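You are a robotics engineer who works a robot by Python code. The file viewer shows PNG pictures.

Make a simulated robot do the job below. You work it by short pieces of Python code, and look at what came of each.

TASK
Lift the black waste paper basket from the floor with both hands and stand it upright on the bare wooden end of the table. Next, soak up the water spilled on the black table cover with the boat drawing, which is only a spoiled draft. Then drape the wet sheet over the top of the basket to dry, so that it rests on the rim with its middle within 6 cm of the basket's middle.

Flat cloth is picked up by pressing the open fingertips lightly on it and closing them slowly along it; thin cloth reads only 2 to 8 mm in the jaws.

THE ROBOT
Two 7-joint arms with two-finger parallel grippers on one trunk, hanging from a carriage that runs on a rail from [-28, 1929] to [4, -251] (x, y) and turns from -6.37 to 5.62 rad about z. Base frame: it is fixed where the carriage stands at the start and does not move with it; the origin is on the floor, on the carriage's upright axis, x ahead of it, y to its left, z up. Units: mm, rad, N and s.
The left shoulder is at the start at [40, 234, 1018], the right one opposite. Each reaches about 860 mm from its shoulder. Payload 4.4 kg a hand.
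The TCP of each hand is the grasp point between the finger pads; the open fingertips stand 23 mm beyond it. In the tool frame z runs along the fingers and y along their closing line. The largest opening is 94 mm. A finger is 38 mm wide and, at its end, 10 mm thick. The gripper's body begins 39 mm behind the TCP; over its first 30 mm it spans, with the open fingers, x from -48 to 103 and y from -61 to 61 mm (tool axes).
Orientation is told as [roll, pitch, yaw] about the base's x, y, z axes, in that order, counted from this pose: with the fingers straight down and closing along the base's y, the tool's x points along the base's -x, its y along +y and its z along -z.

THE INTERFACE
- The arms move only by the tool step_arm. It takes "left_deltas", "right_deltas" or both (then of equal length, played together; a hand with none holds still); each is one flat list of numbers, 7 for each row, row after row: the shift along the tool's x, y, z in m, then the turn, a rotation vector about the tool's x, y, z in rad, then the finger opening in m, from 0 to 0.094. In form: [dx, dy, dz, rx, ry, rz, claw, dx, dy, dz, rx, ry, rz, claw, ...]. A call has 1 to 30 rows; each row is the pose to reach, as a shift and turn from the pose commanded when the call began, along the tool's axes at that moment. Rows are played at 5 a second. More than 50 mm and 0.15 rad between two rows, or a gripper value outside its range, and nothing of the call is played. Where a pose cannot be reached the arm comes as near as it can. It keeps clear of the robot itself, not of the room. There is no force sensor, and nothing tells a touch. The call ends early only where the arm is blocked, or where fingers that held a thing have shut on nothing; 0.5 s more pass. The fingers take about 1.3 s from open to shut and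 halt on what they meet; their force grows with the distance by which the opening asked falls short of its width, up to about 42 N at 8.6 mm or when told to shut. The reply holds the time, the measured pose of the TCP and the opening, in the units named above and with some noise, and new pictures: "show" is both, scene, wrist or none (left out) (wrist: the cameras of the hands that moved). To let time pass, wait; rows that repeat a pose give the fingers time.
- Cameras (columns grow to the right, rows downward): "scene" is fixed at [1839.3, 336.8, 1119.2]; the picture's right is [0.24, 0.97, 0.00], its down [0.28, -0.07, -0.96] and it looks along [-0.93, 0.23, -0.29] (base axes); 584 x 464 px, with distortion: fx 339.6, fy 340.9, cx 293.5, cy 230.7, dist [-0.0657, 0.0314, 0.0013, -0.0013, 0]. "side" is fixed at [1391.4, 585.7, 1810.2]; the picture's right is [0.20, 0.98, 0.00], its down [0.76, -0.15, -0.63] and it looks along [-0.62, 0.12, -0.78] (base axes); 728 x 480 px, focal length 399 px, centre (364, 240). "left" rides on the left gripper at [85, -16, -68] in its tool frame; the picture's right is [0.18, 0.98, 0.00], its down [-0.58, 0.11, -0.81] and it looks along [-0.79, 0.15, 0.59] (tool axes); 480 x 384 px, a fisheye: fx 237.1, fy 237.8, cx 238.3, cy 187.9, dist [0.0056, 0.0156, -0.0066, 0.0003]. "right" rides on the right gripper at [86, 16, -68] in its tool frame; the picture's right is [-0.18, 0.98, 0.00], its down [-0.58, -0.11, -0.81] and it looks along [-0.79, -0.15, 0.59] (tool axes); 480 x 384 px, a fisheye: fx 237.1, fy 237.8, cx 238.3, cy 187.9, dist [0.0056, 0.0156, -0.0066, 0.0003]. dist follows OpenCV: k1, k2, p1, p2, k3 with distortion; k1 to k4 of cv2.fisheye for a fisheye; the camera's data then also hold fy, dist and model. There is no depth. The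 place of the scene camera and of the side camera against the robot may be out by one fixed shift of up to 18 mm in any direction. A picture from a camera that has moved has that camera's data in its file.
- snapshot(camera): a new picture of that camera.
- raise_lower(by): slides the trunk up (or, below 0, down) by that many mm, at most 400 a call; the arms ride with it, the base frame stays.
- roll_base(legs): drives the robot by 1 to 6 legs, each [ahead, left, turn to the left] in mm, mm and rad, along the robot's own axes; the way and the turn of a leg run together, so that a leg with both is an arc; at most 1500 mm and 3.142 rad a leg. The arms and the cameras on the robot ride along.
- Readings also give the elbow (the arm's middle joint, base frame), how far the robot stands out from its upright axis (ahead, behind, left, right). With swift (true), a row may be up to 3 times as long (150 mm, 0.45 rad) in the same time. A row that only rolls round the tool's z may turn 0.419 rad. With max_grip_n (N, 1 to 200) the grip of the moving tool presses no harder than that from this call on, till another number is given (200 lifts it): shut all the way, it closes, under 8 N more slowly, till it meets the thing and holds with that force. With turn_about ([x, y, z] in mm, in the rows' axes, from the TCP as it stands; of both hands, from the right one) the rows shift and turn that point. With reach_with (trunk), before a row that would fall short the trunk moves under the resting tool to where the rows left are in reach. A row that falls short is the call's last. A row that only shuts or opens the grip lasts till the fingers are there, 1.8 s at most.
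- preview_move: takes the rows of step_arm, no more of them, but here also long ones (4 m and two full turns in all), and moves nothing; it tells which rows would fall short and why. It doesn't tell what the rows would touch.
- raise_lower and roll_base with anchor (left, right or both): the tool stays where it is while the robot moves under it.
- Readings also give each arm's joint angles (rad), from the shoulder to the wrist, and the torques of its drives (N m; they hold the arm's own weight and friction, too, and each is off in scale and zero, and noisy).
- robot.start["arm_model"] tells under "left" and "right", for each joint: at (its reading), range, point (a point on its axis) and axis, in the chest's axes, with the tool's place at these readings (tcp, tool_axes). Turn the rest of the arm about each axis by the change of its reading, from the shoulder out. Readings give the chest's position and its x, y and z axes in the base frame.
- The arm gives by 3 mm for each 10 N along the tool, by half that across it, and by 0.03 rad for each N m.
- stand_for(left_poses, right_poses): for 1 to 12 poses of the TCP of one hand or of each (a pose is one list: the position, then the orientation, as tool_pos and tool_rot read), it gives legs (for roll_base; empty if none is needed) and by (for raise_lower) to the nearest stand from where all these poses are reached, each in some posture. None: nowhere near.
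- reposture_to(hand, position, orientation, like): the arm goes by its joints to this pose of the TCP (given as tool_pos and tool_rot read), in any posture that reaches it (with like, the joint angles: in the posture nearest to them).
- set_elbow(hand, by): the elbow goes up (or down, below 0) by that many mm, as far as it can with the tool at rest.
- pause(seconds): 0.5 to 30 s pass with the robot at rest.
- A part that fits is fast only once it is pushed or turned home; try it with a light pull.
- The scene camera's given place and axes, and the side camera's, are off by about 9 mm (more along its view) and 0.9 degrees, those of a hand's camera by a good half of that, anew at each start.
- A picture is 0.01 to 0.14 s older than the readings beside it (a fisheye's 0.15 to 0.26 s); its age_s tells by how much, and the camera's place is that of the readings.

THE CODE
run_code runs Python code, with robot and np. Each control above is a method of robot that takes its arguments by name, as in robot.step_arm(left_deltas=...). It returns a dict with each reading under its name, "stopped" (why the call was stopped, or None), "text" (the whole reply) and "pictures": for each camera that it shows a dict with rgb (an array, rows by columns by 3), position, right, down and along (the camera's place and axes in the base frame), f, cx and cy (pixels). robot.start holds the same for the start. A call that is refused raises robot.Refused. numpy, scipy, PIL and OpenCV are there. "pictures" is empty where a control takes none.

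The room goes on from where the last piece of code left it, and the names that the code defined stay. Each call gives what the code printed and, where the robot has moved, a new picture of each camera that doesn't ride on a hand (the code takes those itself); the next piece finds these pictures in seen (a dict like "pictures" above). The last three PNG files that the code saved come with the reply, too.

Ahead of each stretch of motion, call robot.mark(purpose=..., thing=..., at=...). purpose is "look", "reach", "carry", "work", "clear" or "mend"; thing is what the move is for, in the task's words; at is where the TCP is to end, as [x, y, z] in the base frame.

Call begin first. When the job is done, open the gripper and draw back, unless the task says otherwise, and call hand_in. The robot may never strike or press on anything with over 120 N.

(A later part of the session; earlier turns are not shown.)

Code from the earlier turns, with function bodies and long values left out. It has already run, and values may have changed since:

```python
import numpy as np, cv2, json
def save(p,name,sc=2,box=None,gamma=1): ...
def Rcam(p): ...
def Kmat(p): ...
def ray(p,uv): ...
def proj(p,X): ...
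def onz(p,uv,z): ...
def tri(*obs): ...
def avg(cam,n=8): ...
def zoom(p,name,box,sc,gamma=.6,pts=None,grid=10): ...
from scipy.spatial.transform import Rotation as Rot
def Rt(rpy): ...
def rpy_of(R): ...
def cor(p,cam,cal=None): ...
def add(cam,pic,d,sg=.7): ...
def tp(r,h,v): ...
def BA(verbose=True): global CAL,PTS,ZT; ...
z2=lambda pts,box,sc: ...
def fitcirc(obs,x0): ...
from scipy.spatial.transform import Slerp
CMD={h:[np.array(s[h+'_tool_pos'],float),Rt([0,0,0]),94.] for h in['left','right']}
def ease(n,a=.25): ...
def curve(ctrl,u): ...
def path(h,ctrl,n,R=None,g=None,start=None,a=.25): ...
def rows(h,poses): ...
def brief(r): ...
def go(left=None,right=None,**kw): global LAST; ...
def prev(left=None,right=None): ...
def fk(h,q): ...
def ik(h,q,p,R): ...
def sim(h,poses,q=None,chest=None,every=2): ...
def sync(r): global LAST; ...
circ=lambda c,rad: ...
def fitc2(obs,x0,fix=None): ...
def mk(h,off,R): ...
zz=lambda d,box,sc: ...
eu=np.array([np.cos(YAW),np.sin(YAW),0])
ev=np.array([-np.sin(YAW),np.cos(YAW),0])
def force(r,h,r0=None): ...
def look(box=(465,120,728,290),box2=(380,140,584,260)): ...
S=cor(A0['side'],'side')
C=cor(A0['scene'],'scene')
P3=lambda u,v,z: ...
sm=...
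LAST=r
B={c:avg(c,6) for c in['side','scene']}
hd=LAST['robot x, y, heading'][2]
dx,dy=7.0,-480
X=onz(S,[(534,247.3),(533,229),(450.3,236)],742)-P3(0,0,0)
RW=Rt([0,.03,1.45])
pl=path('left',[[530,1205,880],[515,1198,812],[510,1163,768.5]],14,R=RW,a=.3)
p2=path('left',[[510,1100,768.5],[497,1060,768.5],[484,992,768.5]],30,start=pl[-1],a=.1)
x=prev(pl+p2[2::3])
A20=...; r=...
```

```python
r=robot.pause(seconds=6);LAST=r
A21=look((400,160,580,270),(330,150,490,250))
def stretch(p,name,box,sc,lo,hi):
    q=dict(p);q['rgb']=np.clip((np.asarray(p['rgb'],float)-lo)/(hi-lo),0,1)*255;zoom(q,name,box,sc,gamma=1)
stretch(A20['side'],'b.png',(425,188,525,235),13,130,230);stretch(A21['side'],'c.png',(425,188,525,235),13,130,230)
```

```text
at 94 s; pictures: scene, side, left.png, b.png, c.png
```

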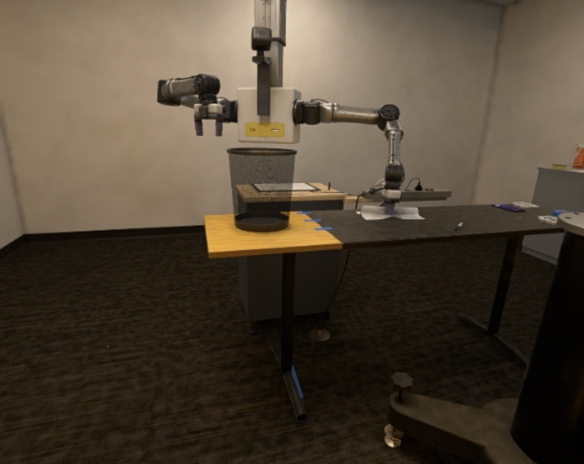

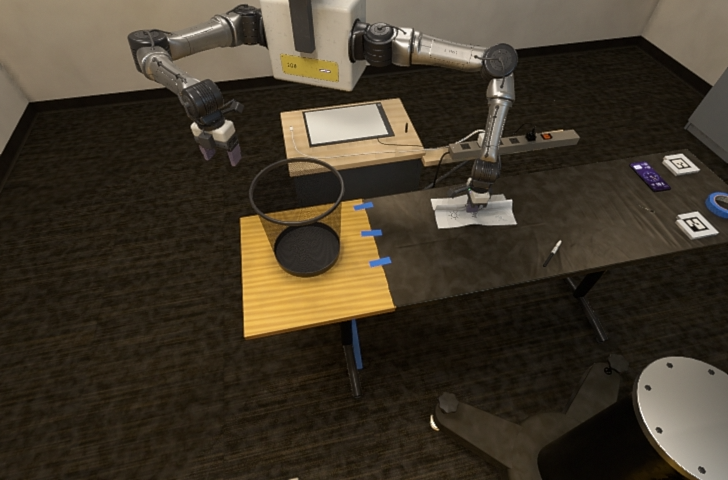

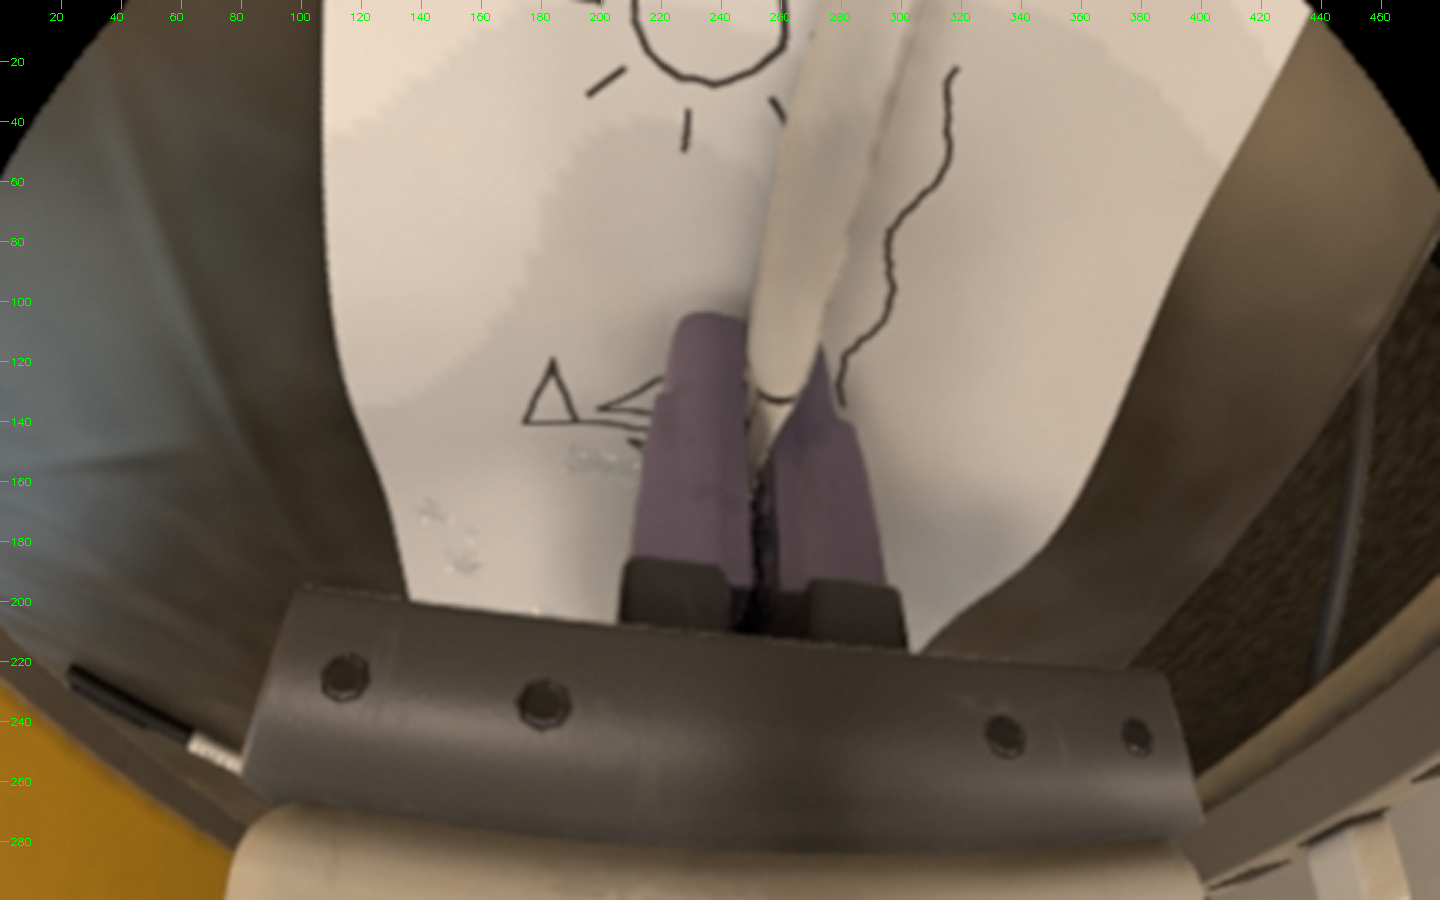

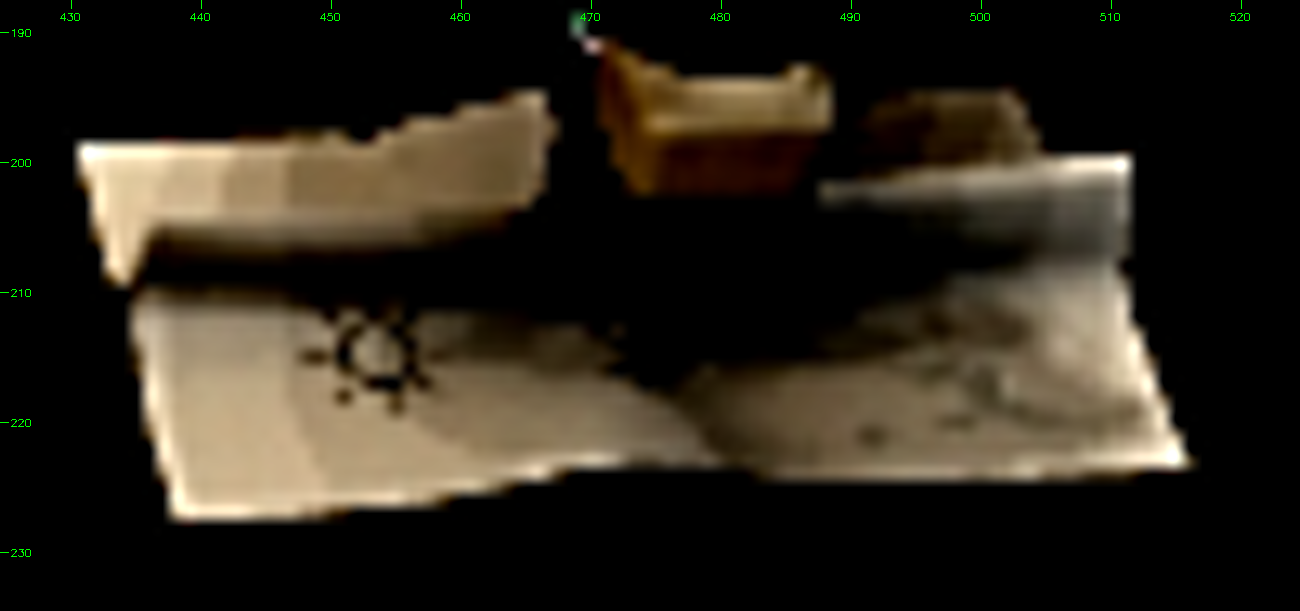

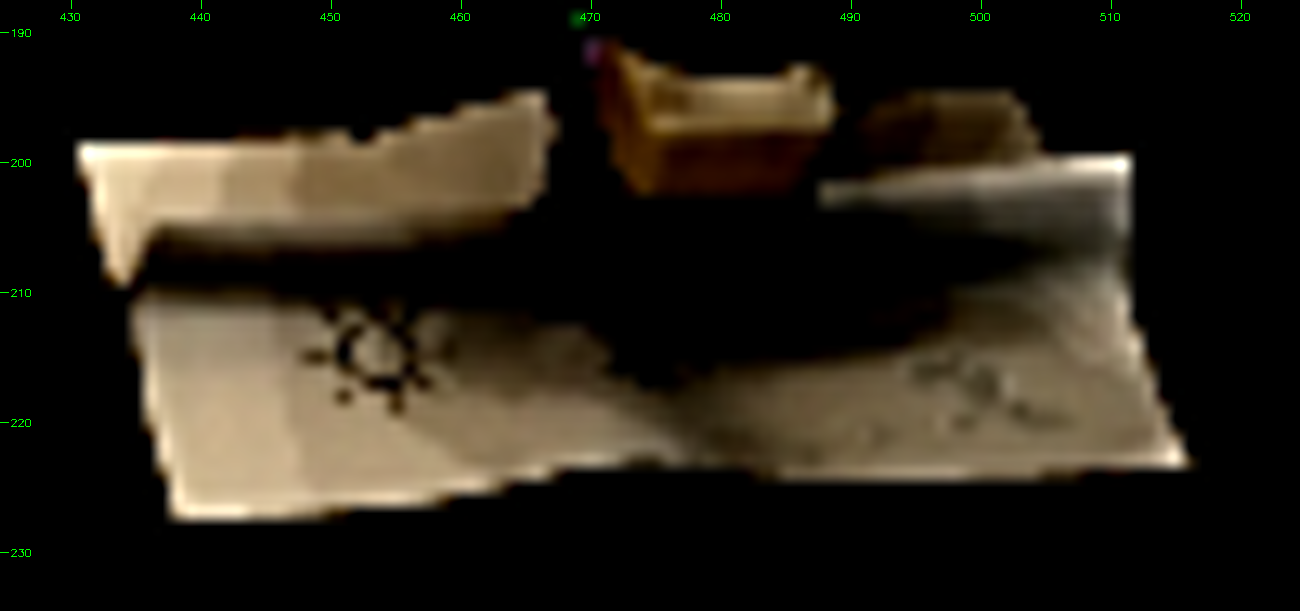

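```python
r=robot.pause(seconds=15);LAST=r
A22=look((400,160,580,270),(330,150,490,250))
stretch(A22['side'],'c.png',(425,188,525,235),13,110,230)
```

```text
at 109 s; pictures: scene, side, left.png, b.png, c.png
```

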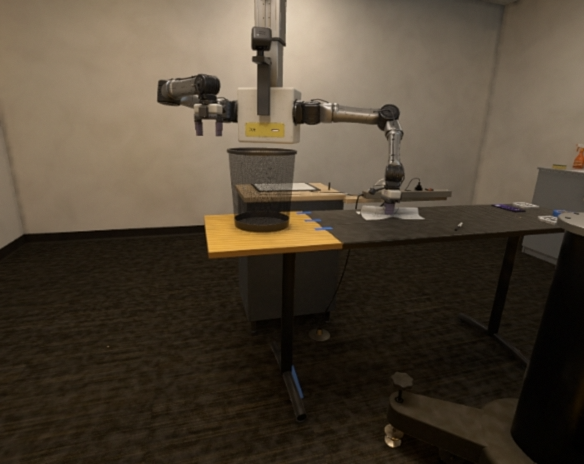

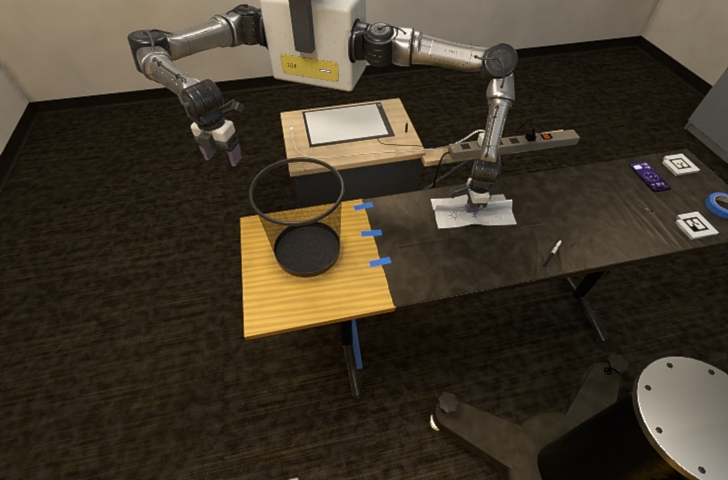

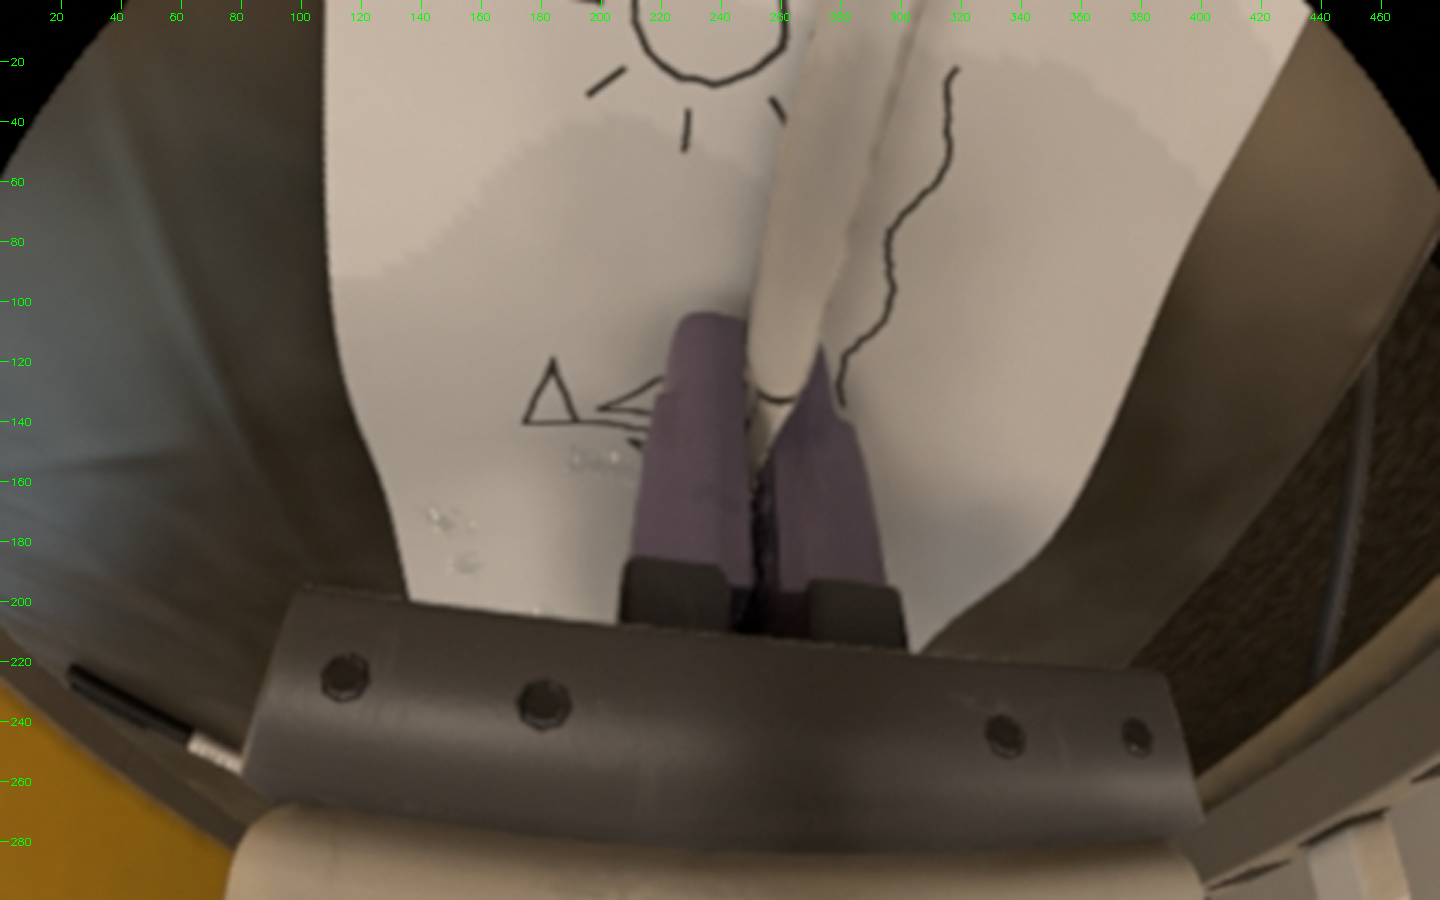

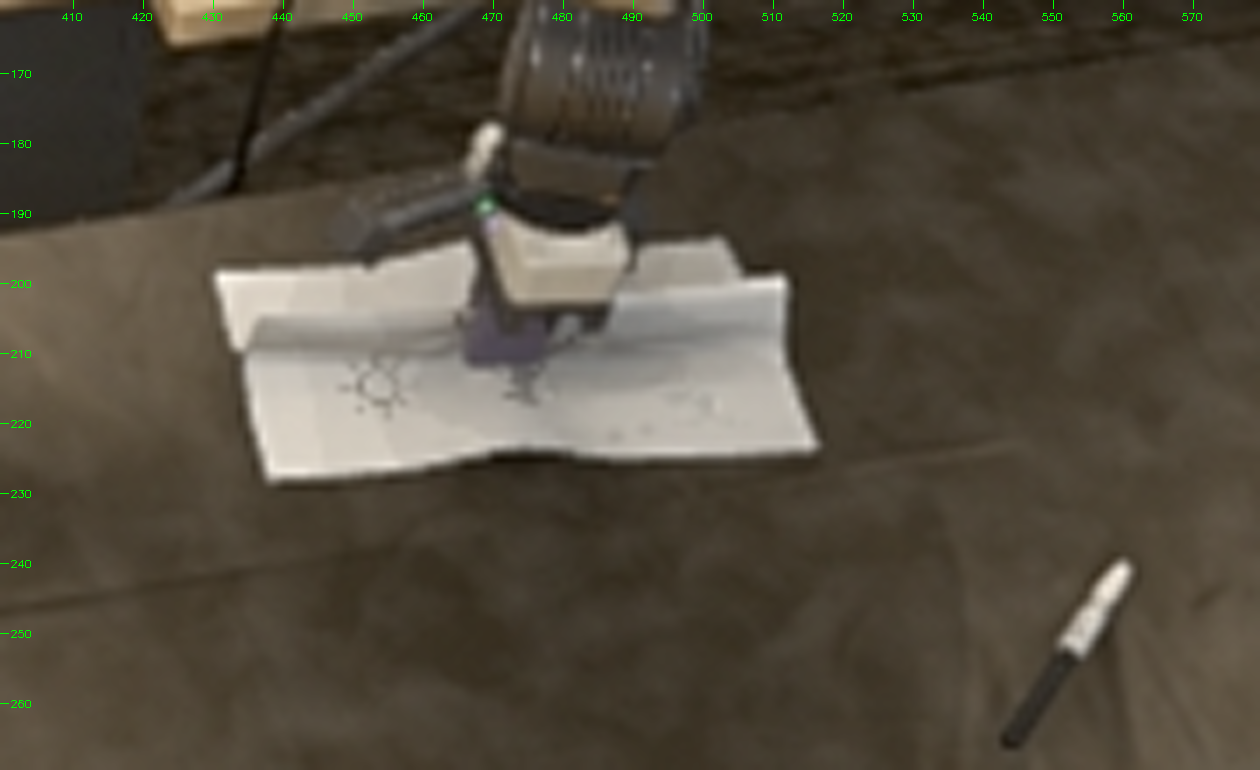

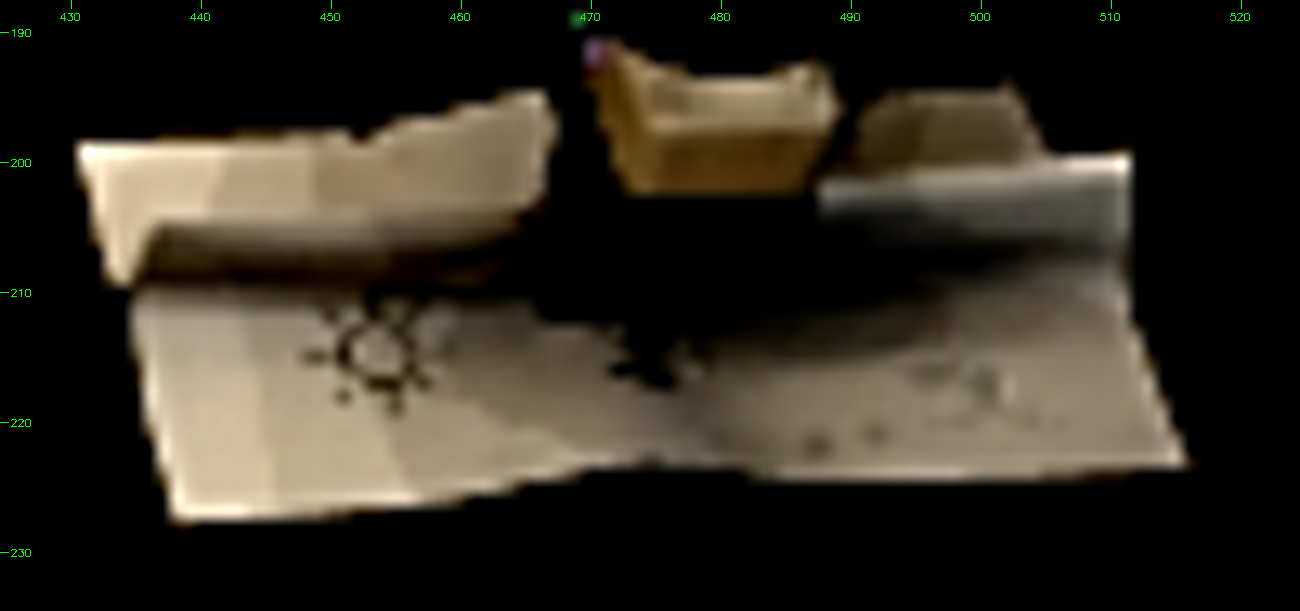

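```python
RW0=Rt([0,0,1.45])
r=go(path('left',[[510,1163,850],[512,1180,900]],10,R=RW0,a=.4))
A23=look((400,150,580,260),(330,150,490,250))
B={c:avg(c,6) for c in['side','scene']}
zoom(B['side'],'c.png',(440,190,550,255),12,gamma=.55)
```

```text
t 111.5 stopped None base [-8.8, 708.1, -0.499] chest [-10.5, 712.2, 1187.0]
left [512.6, 1180.1, 900.0] [-0.001, 0.003, 1.451] gap 1.9 cmd [ 512. 1180.  900.] elbow [226.1, 1265.5, 1198.4] 
   q [1.384, 1.909, -1.82, 1.799, 1.538, -1.14, 1.834] tau [1.21, 3.9, 8.37, 0.39, 0.02, 0.04, -0.06]
right [463.1, 380.8, 1095.5] [0.007, -0.008, -0.504] gap 70.3 cmd [ 462.8  381.  1095.4] elbow [173.4, 223.9, 1247.2] 
   q [1.74, 0.37, -1.63, 1.468, 1.723, -1.58, 1.101] tau [27.56, 1.11, 9.1, -0.28, 0.48, 0.12, -0.09]
at 112 s; pictures: scene, side, left.png, b.png, c.png
```

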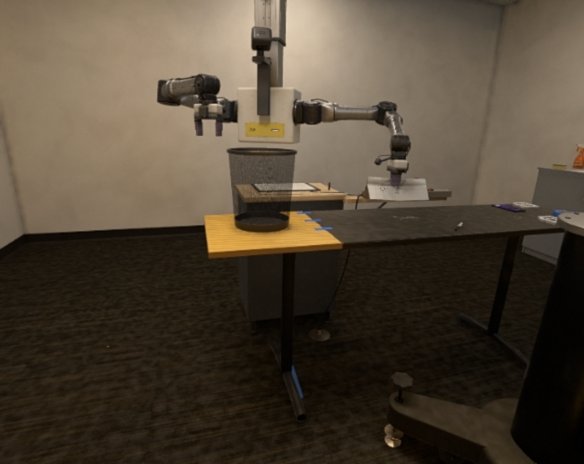

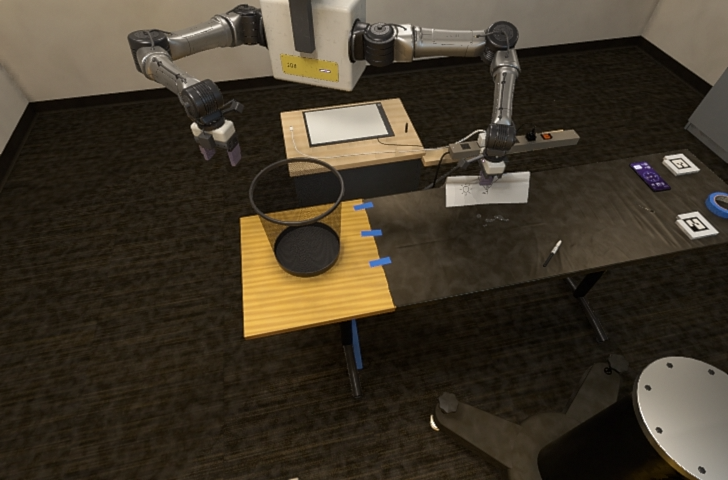

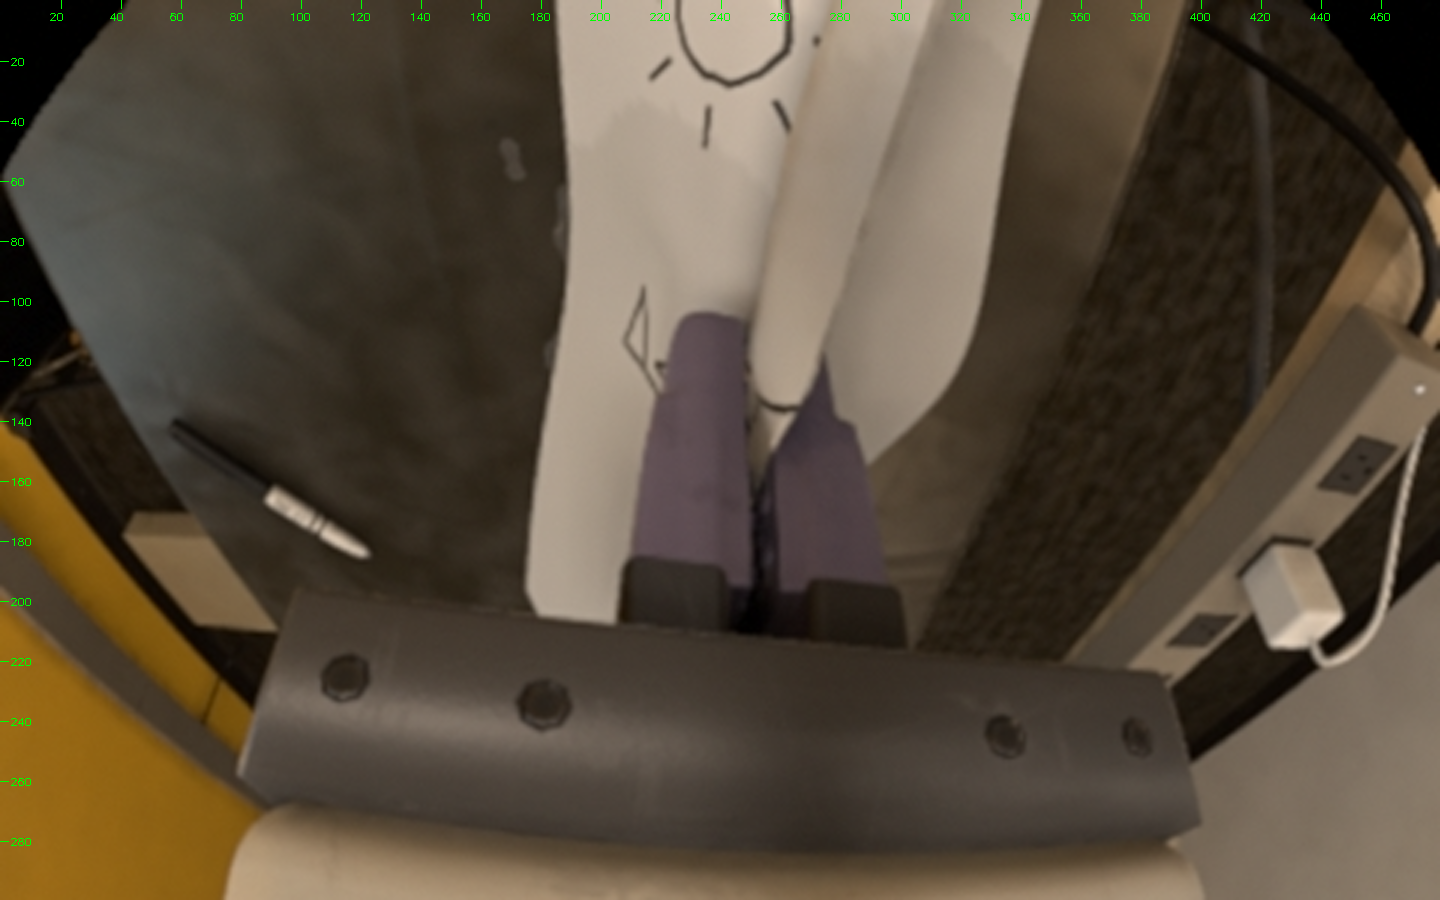

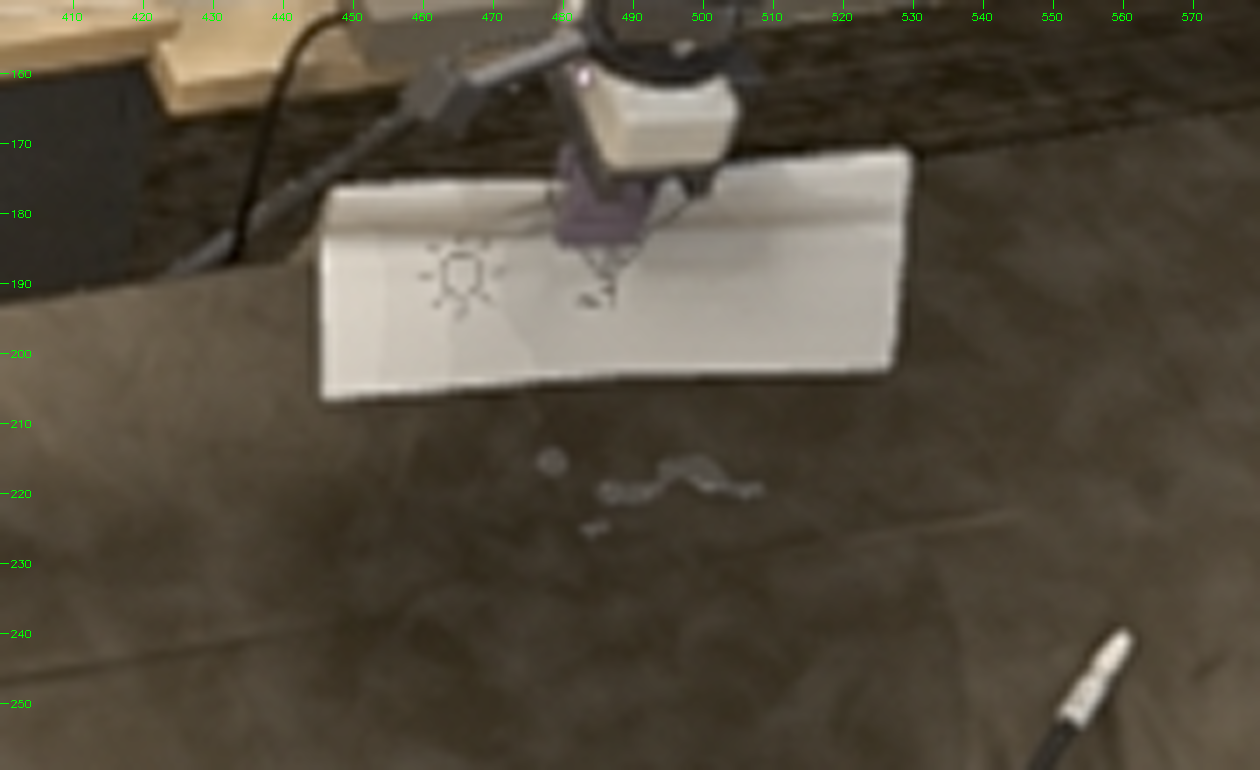

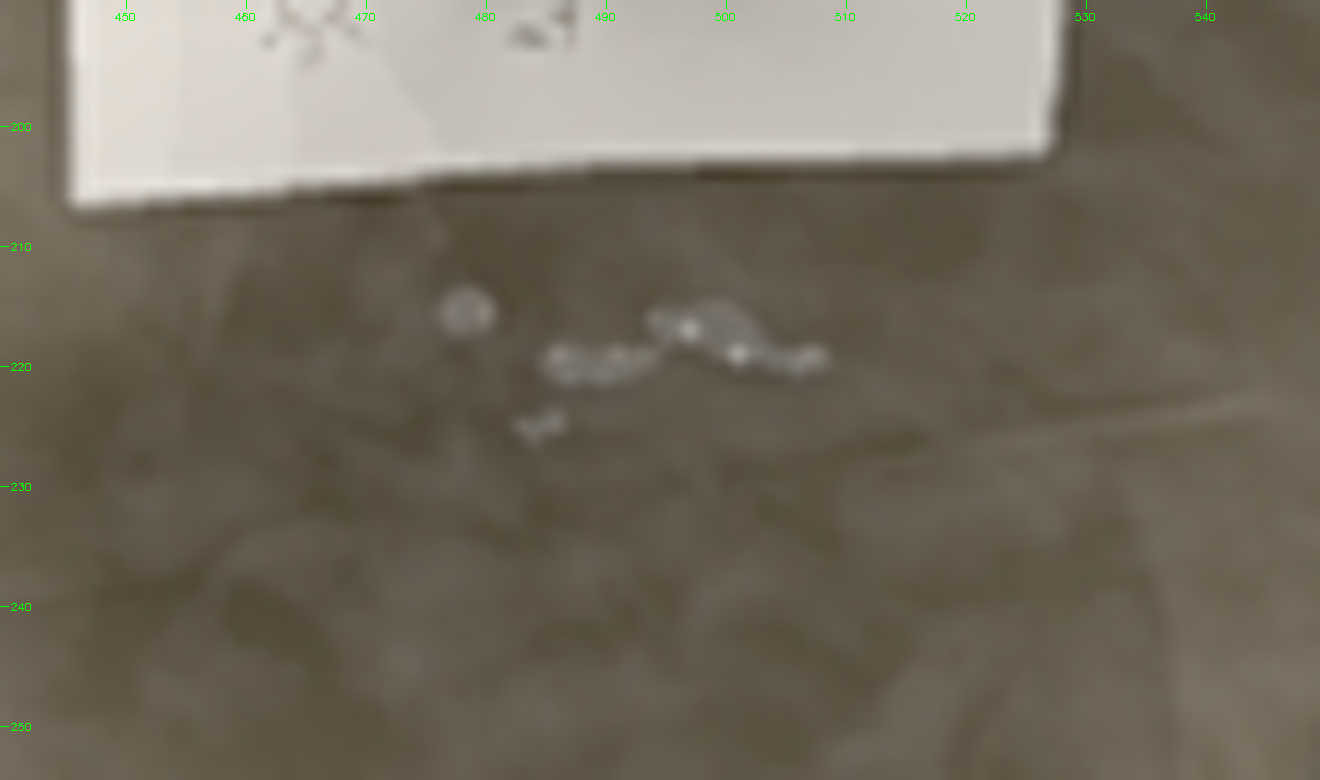

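```python
sm2=z2([(467,312),(545,364),(650,360),(655,320),(715,310),(760,350),(820,358),(520,428),(562,420)],(440,190),12)
W=onz(S,sm2,741);print(W[:,:2].T)
zoom(B['scene'],'c.png',(350,155,450,230),12,gamma=.8)
L=cor(A23['left'],'left');print(onz(L,z2([(510,145),(516,175),(560,230),(549,355)],(0,0),3),741))
```

```text
[[ 540.7  564.7  569.5  555.   554.8  572.3  578.8  586.6  586.1]
 [1181.9 1196.6 1227.5 1235.2 1254.3 1260.8 1276.8 1179.9 1193.1]]
[[ 583.  1179.1  741. ]
 [ 581.9 1190.4  741. ]
 [ 568.1 1212.5  741. ]
 [ 577.3 1269.3  741. ]]
at 112 s; pictures: c.png
```

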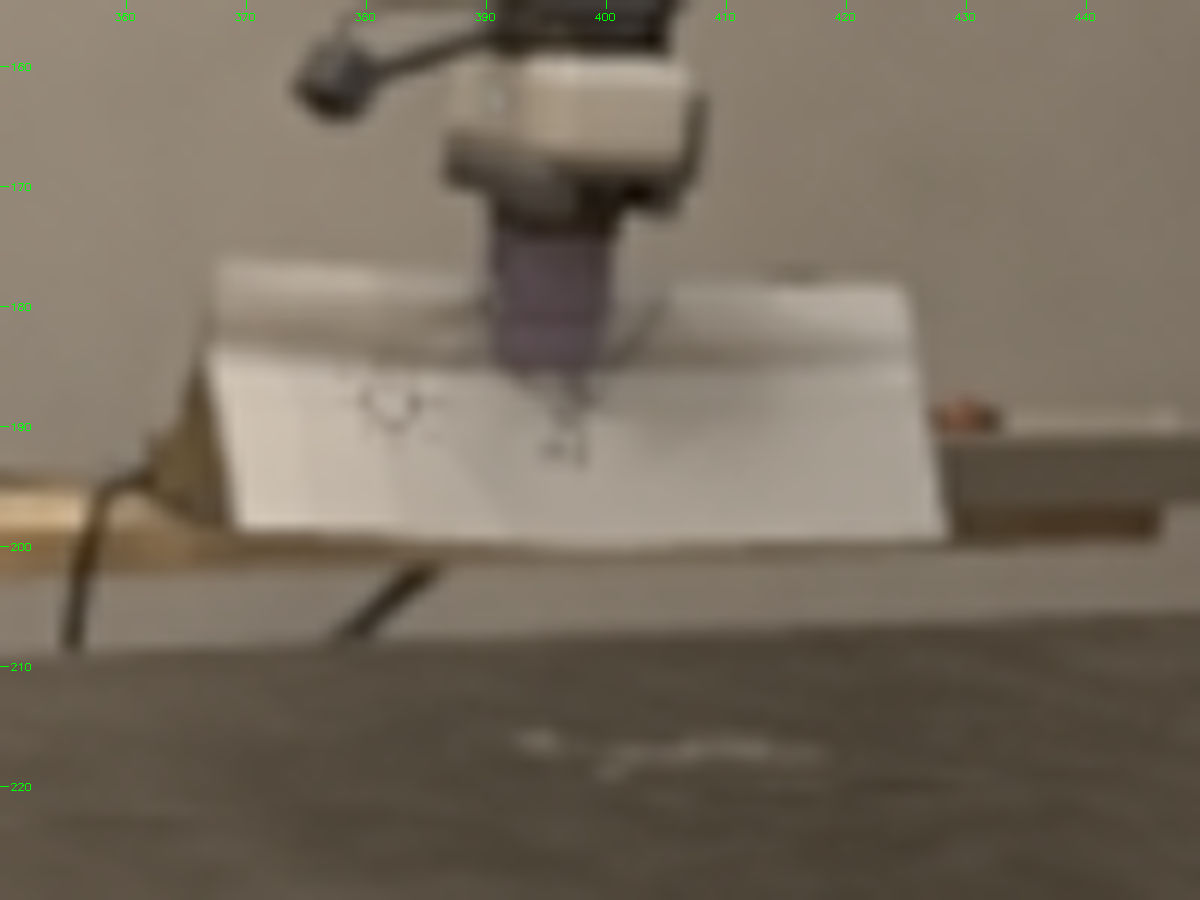

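```python
def uv(y): return np.array([np.cos(y),np.sin(y),0]),np.array([-np.sin(y),np.cos(y),0])
u_,v_=uv(1.45);t=np.array(r['left_tool_pos'])
for n,a,b in[('f-',(445.5,206.7),(369.3,198.6)),('f+',(527,202.3),(428.6,199.3)),('fm',(486,203.5),(398,200.3)),('r-',(446.7,176),(367.7,176.2)),('r+',(530,170.7),(425,178)),('n-',(445.6,183.5),(367,183.5)),('tip',(485,184.7),(395,185.3))]:
    X,e=tri((S,a),(C,b));d=X-t;print(n,np.array([d@u_,d@v_,d[2]]),e)
YB=-.30;ub,vb=uv(YB);W0=np.array([560,1228,0.])
print((W-W0)@ub,(W-W0)@vb)
RB=Rt([0,-.03,YB])
TB=W0+ub*(133-24)-vb*0+[0,0,768.5];print(TB)
print([ (TB+ub*a+vb*b)[:2] for a in(-133,146) for b in(-80,75)])
pl=path('left',[[600,1200,905],TB+ub*45+[0,0,110],TB+ub*50+[0,0,52],TB],26,R=RB,a=.25)
for i,p in enumerate(pl):
    w=min(1,ease(26,.25)[i]/.72);w=.5*w+.5*(w*w*(3-2*w))
    p[1]=Slerp([0,1],Rot.from_matrix([CMD['left'][1],RB]))(w).as_matrix()
    print(p[0],round(rpy_of(p[1])[2],2))
x=prev(pl)
```

```text
f- [-131.6  -50.1  -77.6] [array([0.1, 0. ]), array([-0.1, -0. ])]
f+ [149.3 -49.9 -80.6] [array([0.1, 0. ]), array([-0.1,  0. ])]
fm [ 11.2 -36.3 -88.2] [array([-0.5, -0.1]), array([0.4, 0. ])]
r- [-129.5    2.2   11.8] [array([0.6, 0.1]), array([-0.4, -0. ])]
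r+ [152.9  12.    5.5] [array([0.2, 0. ]), array([-0.1,  0. ])]
n- [-129.1    1.3  -20.4] [array([0.2, 0. ]), array([-0.2, -0. ])]
tip [  1.   -9.  -25.8] [array([-0.2, -0. ]), array([0.2, 0. ])]
[ -4.8  13.8   9.2  -7.  -12.7   2.1   3.6  39.6  35.3] [-49.8 -28.6   2.3   5.4  23.6  35.   52.2 -38.1 -25.6]
[ 664.1 1195.8  768.5]
[array([ 513.4, 1158.7]), array([ 559.2, 1306.7]), array([ 780. , 1076.2]), array([ 825.8, 1224.3])]
[ 513.4 1180.3  900.1] 1.44
[ 516.6 1181.   900.2] 1.43
[ 522.4 1182.3  900.5] 1.4
[ 531.5 1184.2  900.9] 1.35
[ 543.7 1186.5  901.2] 1.28
[ 558.3 1188.9  901.4] 1.17
[ 573.9 1191.   901.2] 1.04
[ 589.6 1192.7  900.5] 0.9
[ 605.3 1193.7  899.4] 0.76
[ 621.  1193.9  897.7] 0.61
[ 636.5 1193.2  895.3] 0.45
[ 651.9 1191.5  892.2] 0.31
[ 666.9 1189.1  888. ] 0.16
[ 681.4 1186.7  882.3] 0.03
[ 694.7 1184.4  874.2] -0.09
[ 705.3 1182.6  862.8] -0.19
[ 709.6 1181.7  847.8] -0.27
[ 707.2 1182.5  832.3] -0.3
[ 701.1 1184.4  817.9] -0.3
[ 693.1 1186.8  804.6] -0.3
[ 684.7 1189.4  792.8] -0.3
[ 677.  1191.8  783.2] -0.3
[ 671.1 1193.6  776.3] -0.3
[ 667.2 1194.8  771.9] -0.3
[ 665.1 1195.5  769.6] -0.3
[ 664.1 1195.8  768.5] -0.3
every row is in reach
at 112 s; pictures: scene, side
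```

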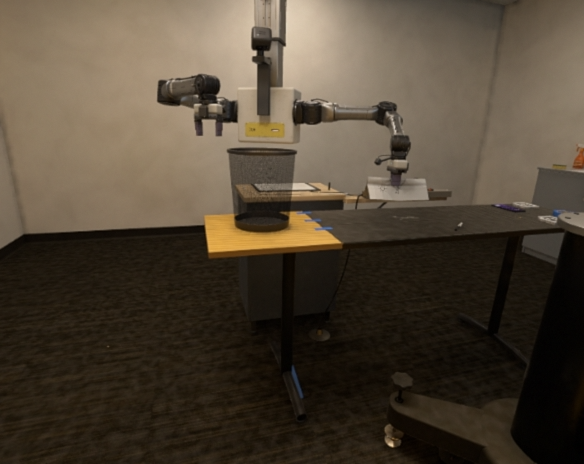

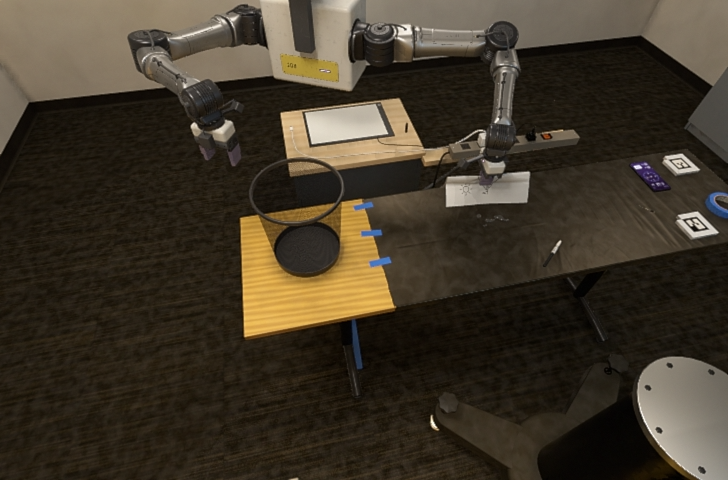

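```python
robot.mark(purpose='work',thing='water spilled on the black table cover',at=[float(v) for v in TB])
n=24
pl=path('left',[[560,1195,903],TB-ub*66-vb*12+[0,0,125],TB-ub*52-vb*12+[0,0,55],TB-ub*8+[0,0,18],TB],n,R=RB,a=.25)
uu=ease(n,.25)
for i,p in enumerate(pl):
    w=min(1,(i+1)/15);w=.6*w+.4*(w*w*(3-2*w))
    p[1]=Slerp([0,1],Rot.from_matrix([CMD['left'][1],RB]))(w).as_matrix()
    print(p[0],round(rpy_of(p[1])[2],2))
x=prev(pl)
zi=[p[0][2] for p in pl]
if 'every row' in x['text'] and zi[13]>830:
    r=go(pl)
    A24=look((440,160,620,280),(360,150,520,250))
```

```text
[ 513.2 1180.4  900.1] 1.37
[ 515.8 1181.2  900.2] 1.28
[ 520.8 1182.8  900.5] 1.17
[ 528.6 1185.1  900.8] 1.05
[ 538.8 1188.2  901.1] 0.92
[ 550.5 1191.7  901.1] 0.78
[ 562.5 1195.1  900.6] 0.65
[ 574.4 1198.4  899.2] 0.51
[ 585.8 1200.9  895.1] 0.37
[ 594.4 1202.2  886.2] 0.23
[ 599.8 1202.4  875. ] 0.1
[ 603.3 1202.   863. ] -0.02
[ 605.9 1201.3  850.8] -0.13
[ 609.7 1200.6  838.9] -0.22
[ 614.9 1200.   827.6] -0.3
[ 621.8 1199.5  817.2] -0.3
[ 630.2 1199.1  808. ] -0.3
[ 639.7 1198.7  799.9] -0.3
[ 648.4 1198.1  791.4] -0.3
[ 655.3 1197.5  783.4] -0.3
[ 659.9 1196.8  776.7] -0.3
[ 662.5 1196.2  772.1] -0.3
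[ 663.6 1195.9  769.6] -0.3
[ 664.1 1195.8  768.5] -0.3
every row is in reach
t 116.8 stopped None base [-8.8, 708.1, -0.499] chest [-10.5, 712.2, 1186.8]
left [663.5, 1195.3, 768.4] [0.003, -0.031, -0.293] gap 1.9 cmd [ 664.1 1195.8  768.5] elbow [401.2, 1158.3, 1127.9] 
   q [1.164, 1.312, -1.991, 0.927, 2.059, -0.846, -0.34] tau [10.82, 9.39, 4.88, -2.81, -0.08, 0.14, -0.04]
right [463.1, 380.9, 1095.5] [0.007, -0.008, -0.502] gap 70.3 cmd [ 462.8  381.  1095.4] elbow [176.7, 223.3, 1246.4] 
   q [1.74, 0.37, -1.628, 1.468, 1.723, -1.58, 1.101] tau [27.44, 1.9, 8.92, 0.34, 0.51, 0.13, -0.11]
at 117 s; pictures: scene, side, left.png, b.png, c.png
```

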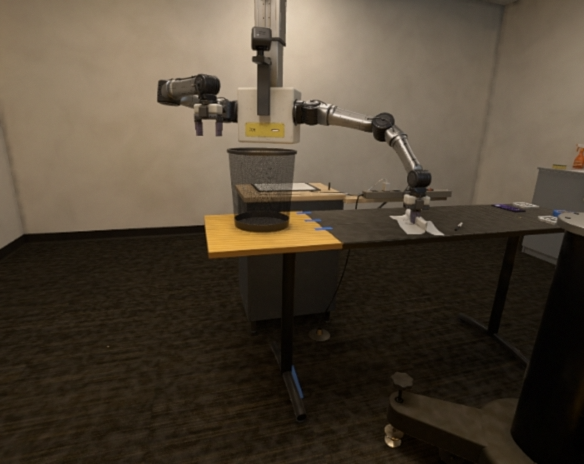

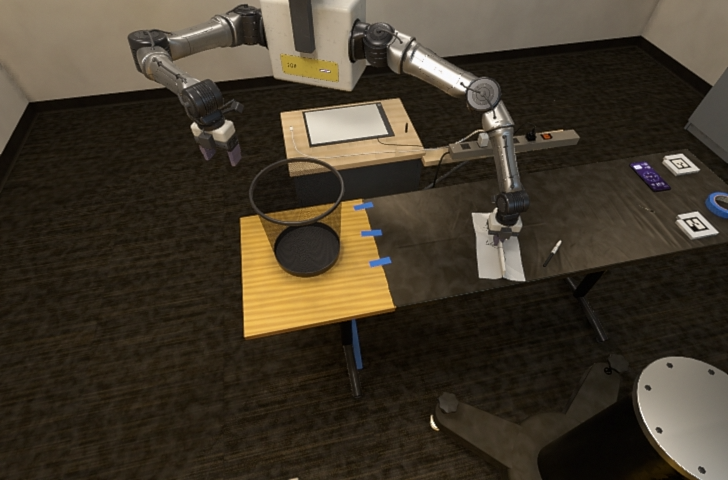

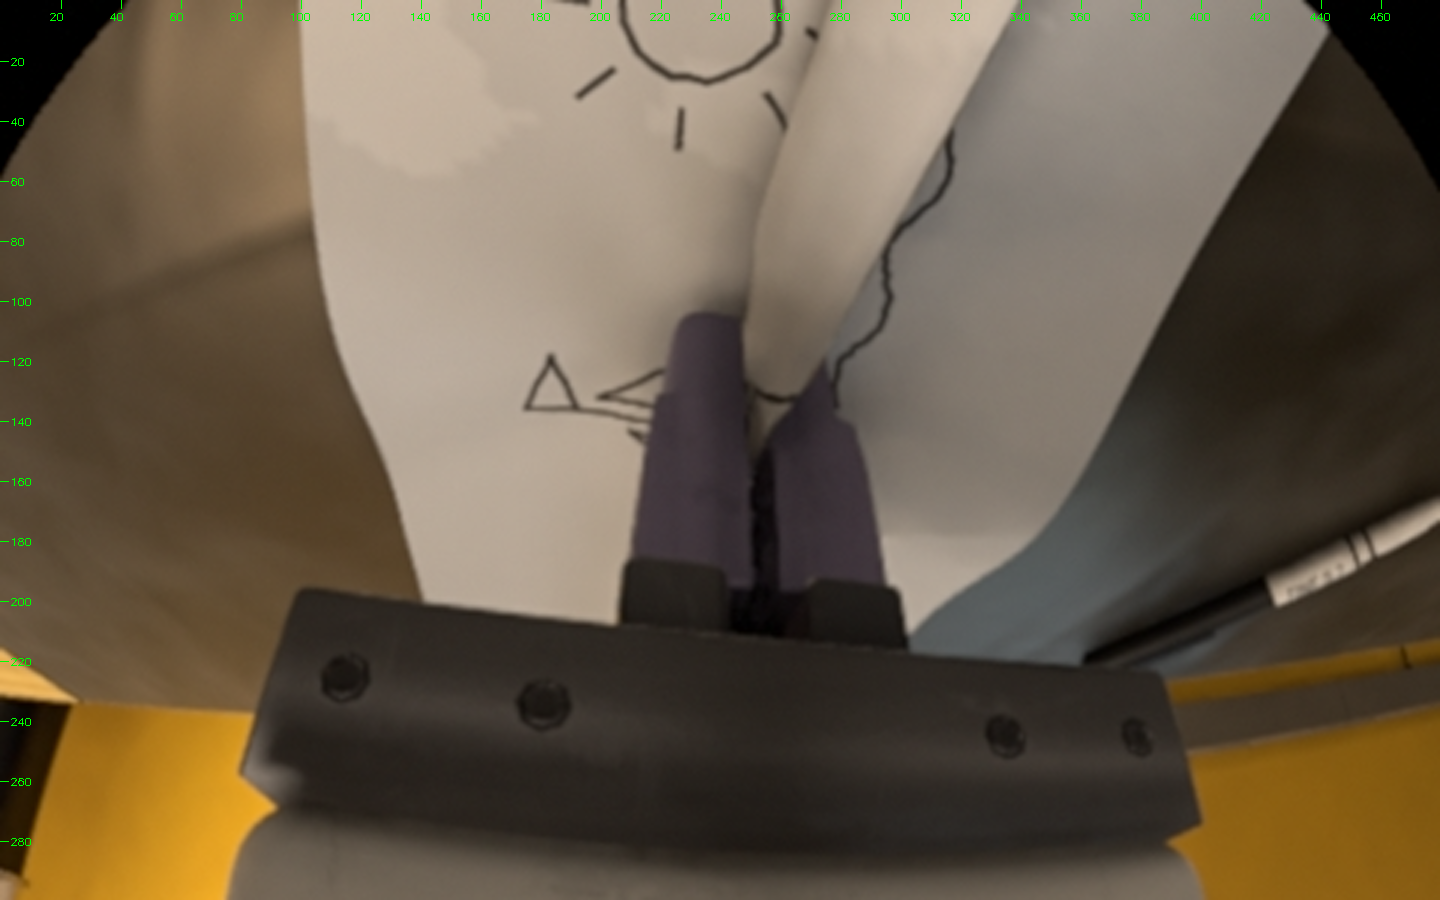

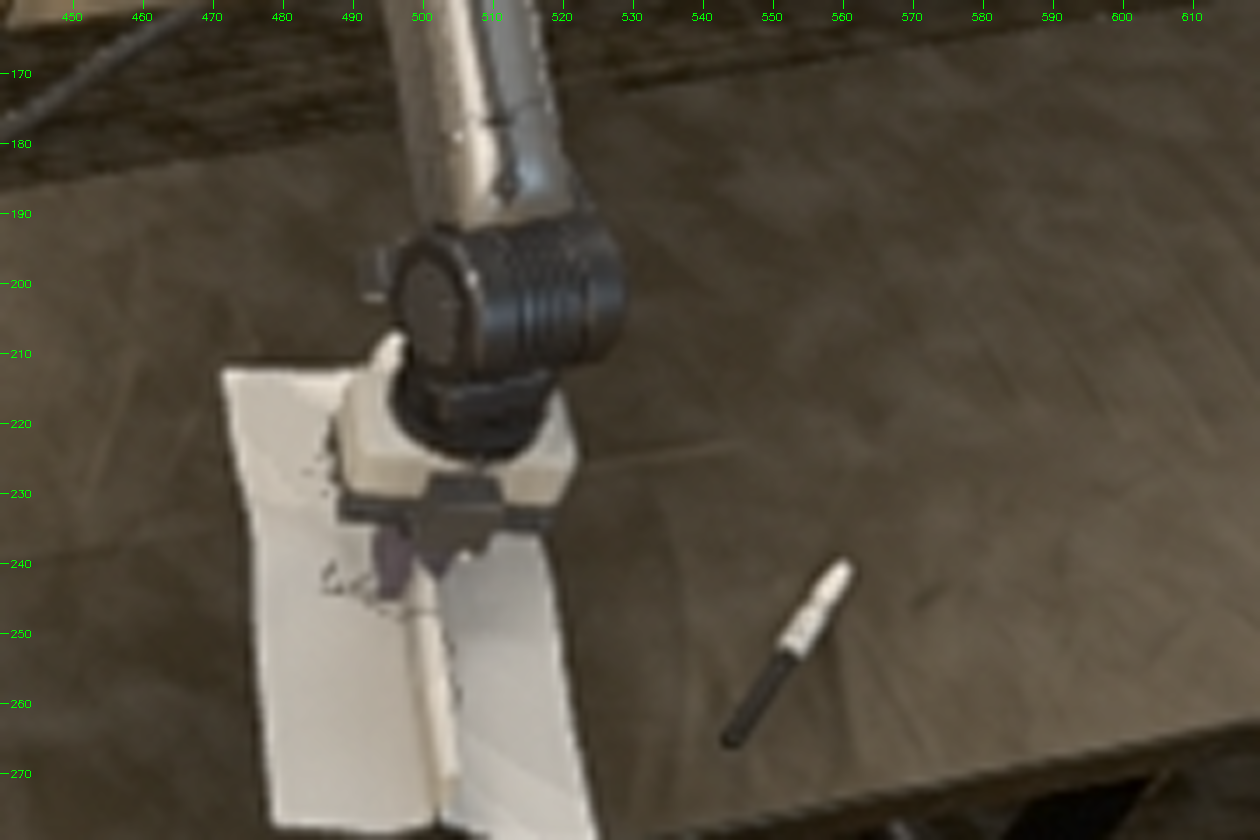

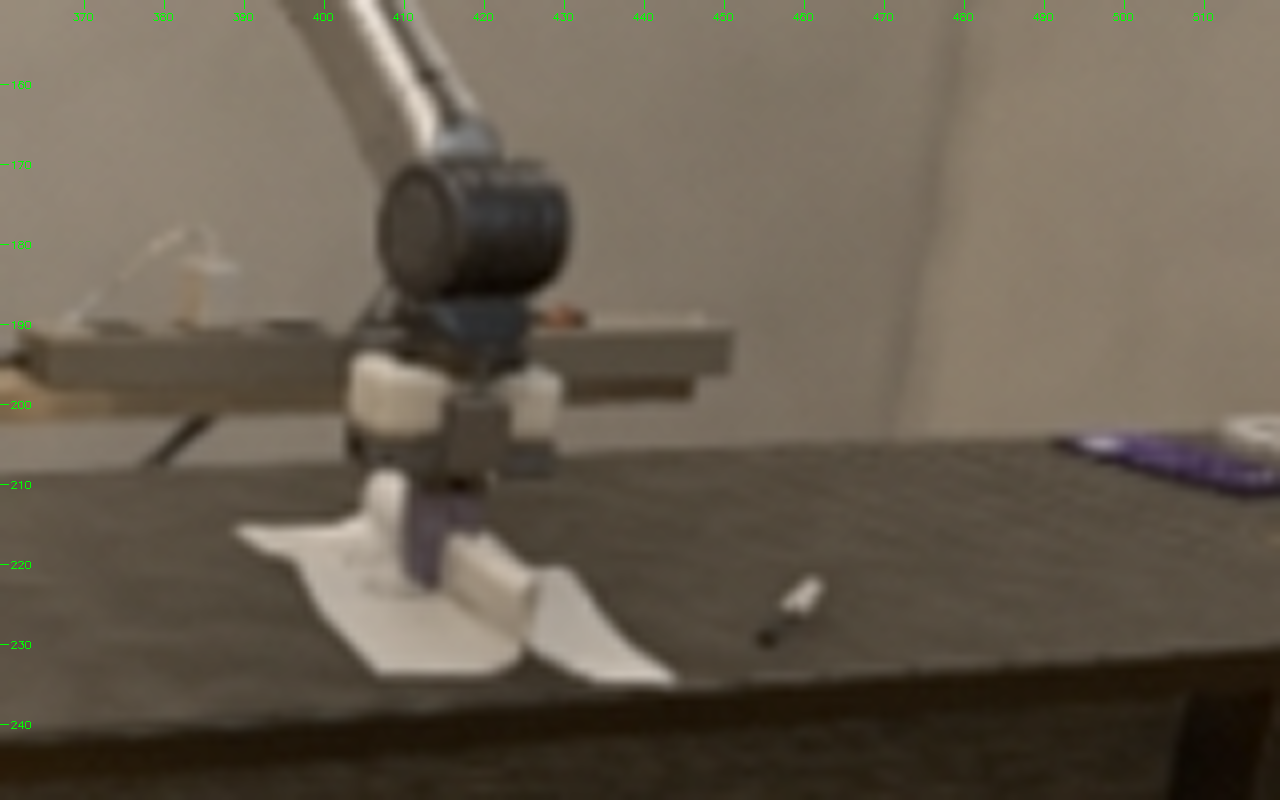

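```python
r=robot.pause(seconds=20);LAST=r
A25=look((440,180,600,290),(360,150,520,250))
stretch(A25['side'],'c.png',(460,200,540,290),11,110,220)
```

```text
at 137 s; pictures: scene, side, left.png, b.png, c.png
```

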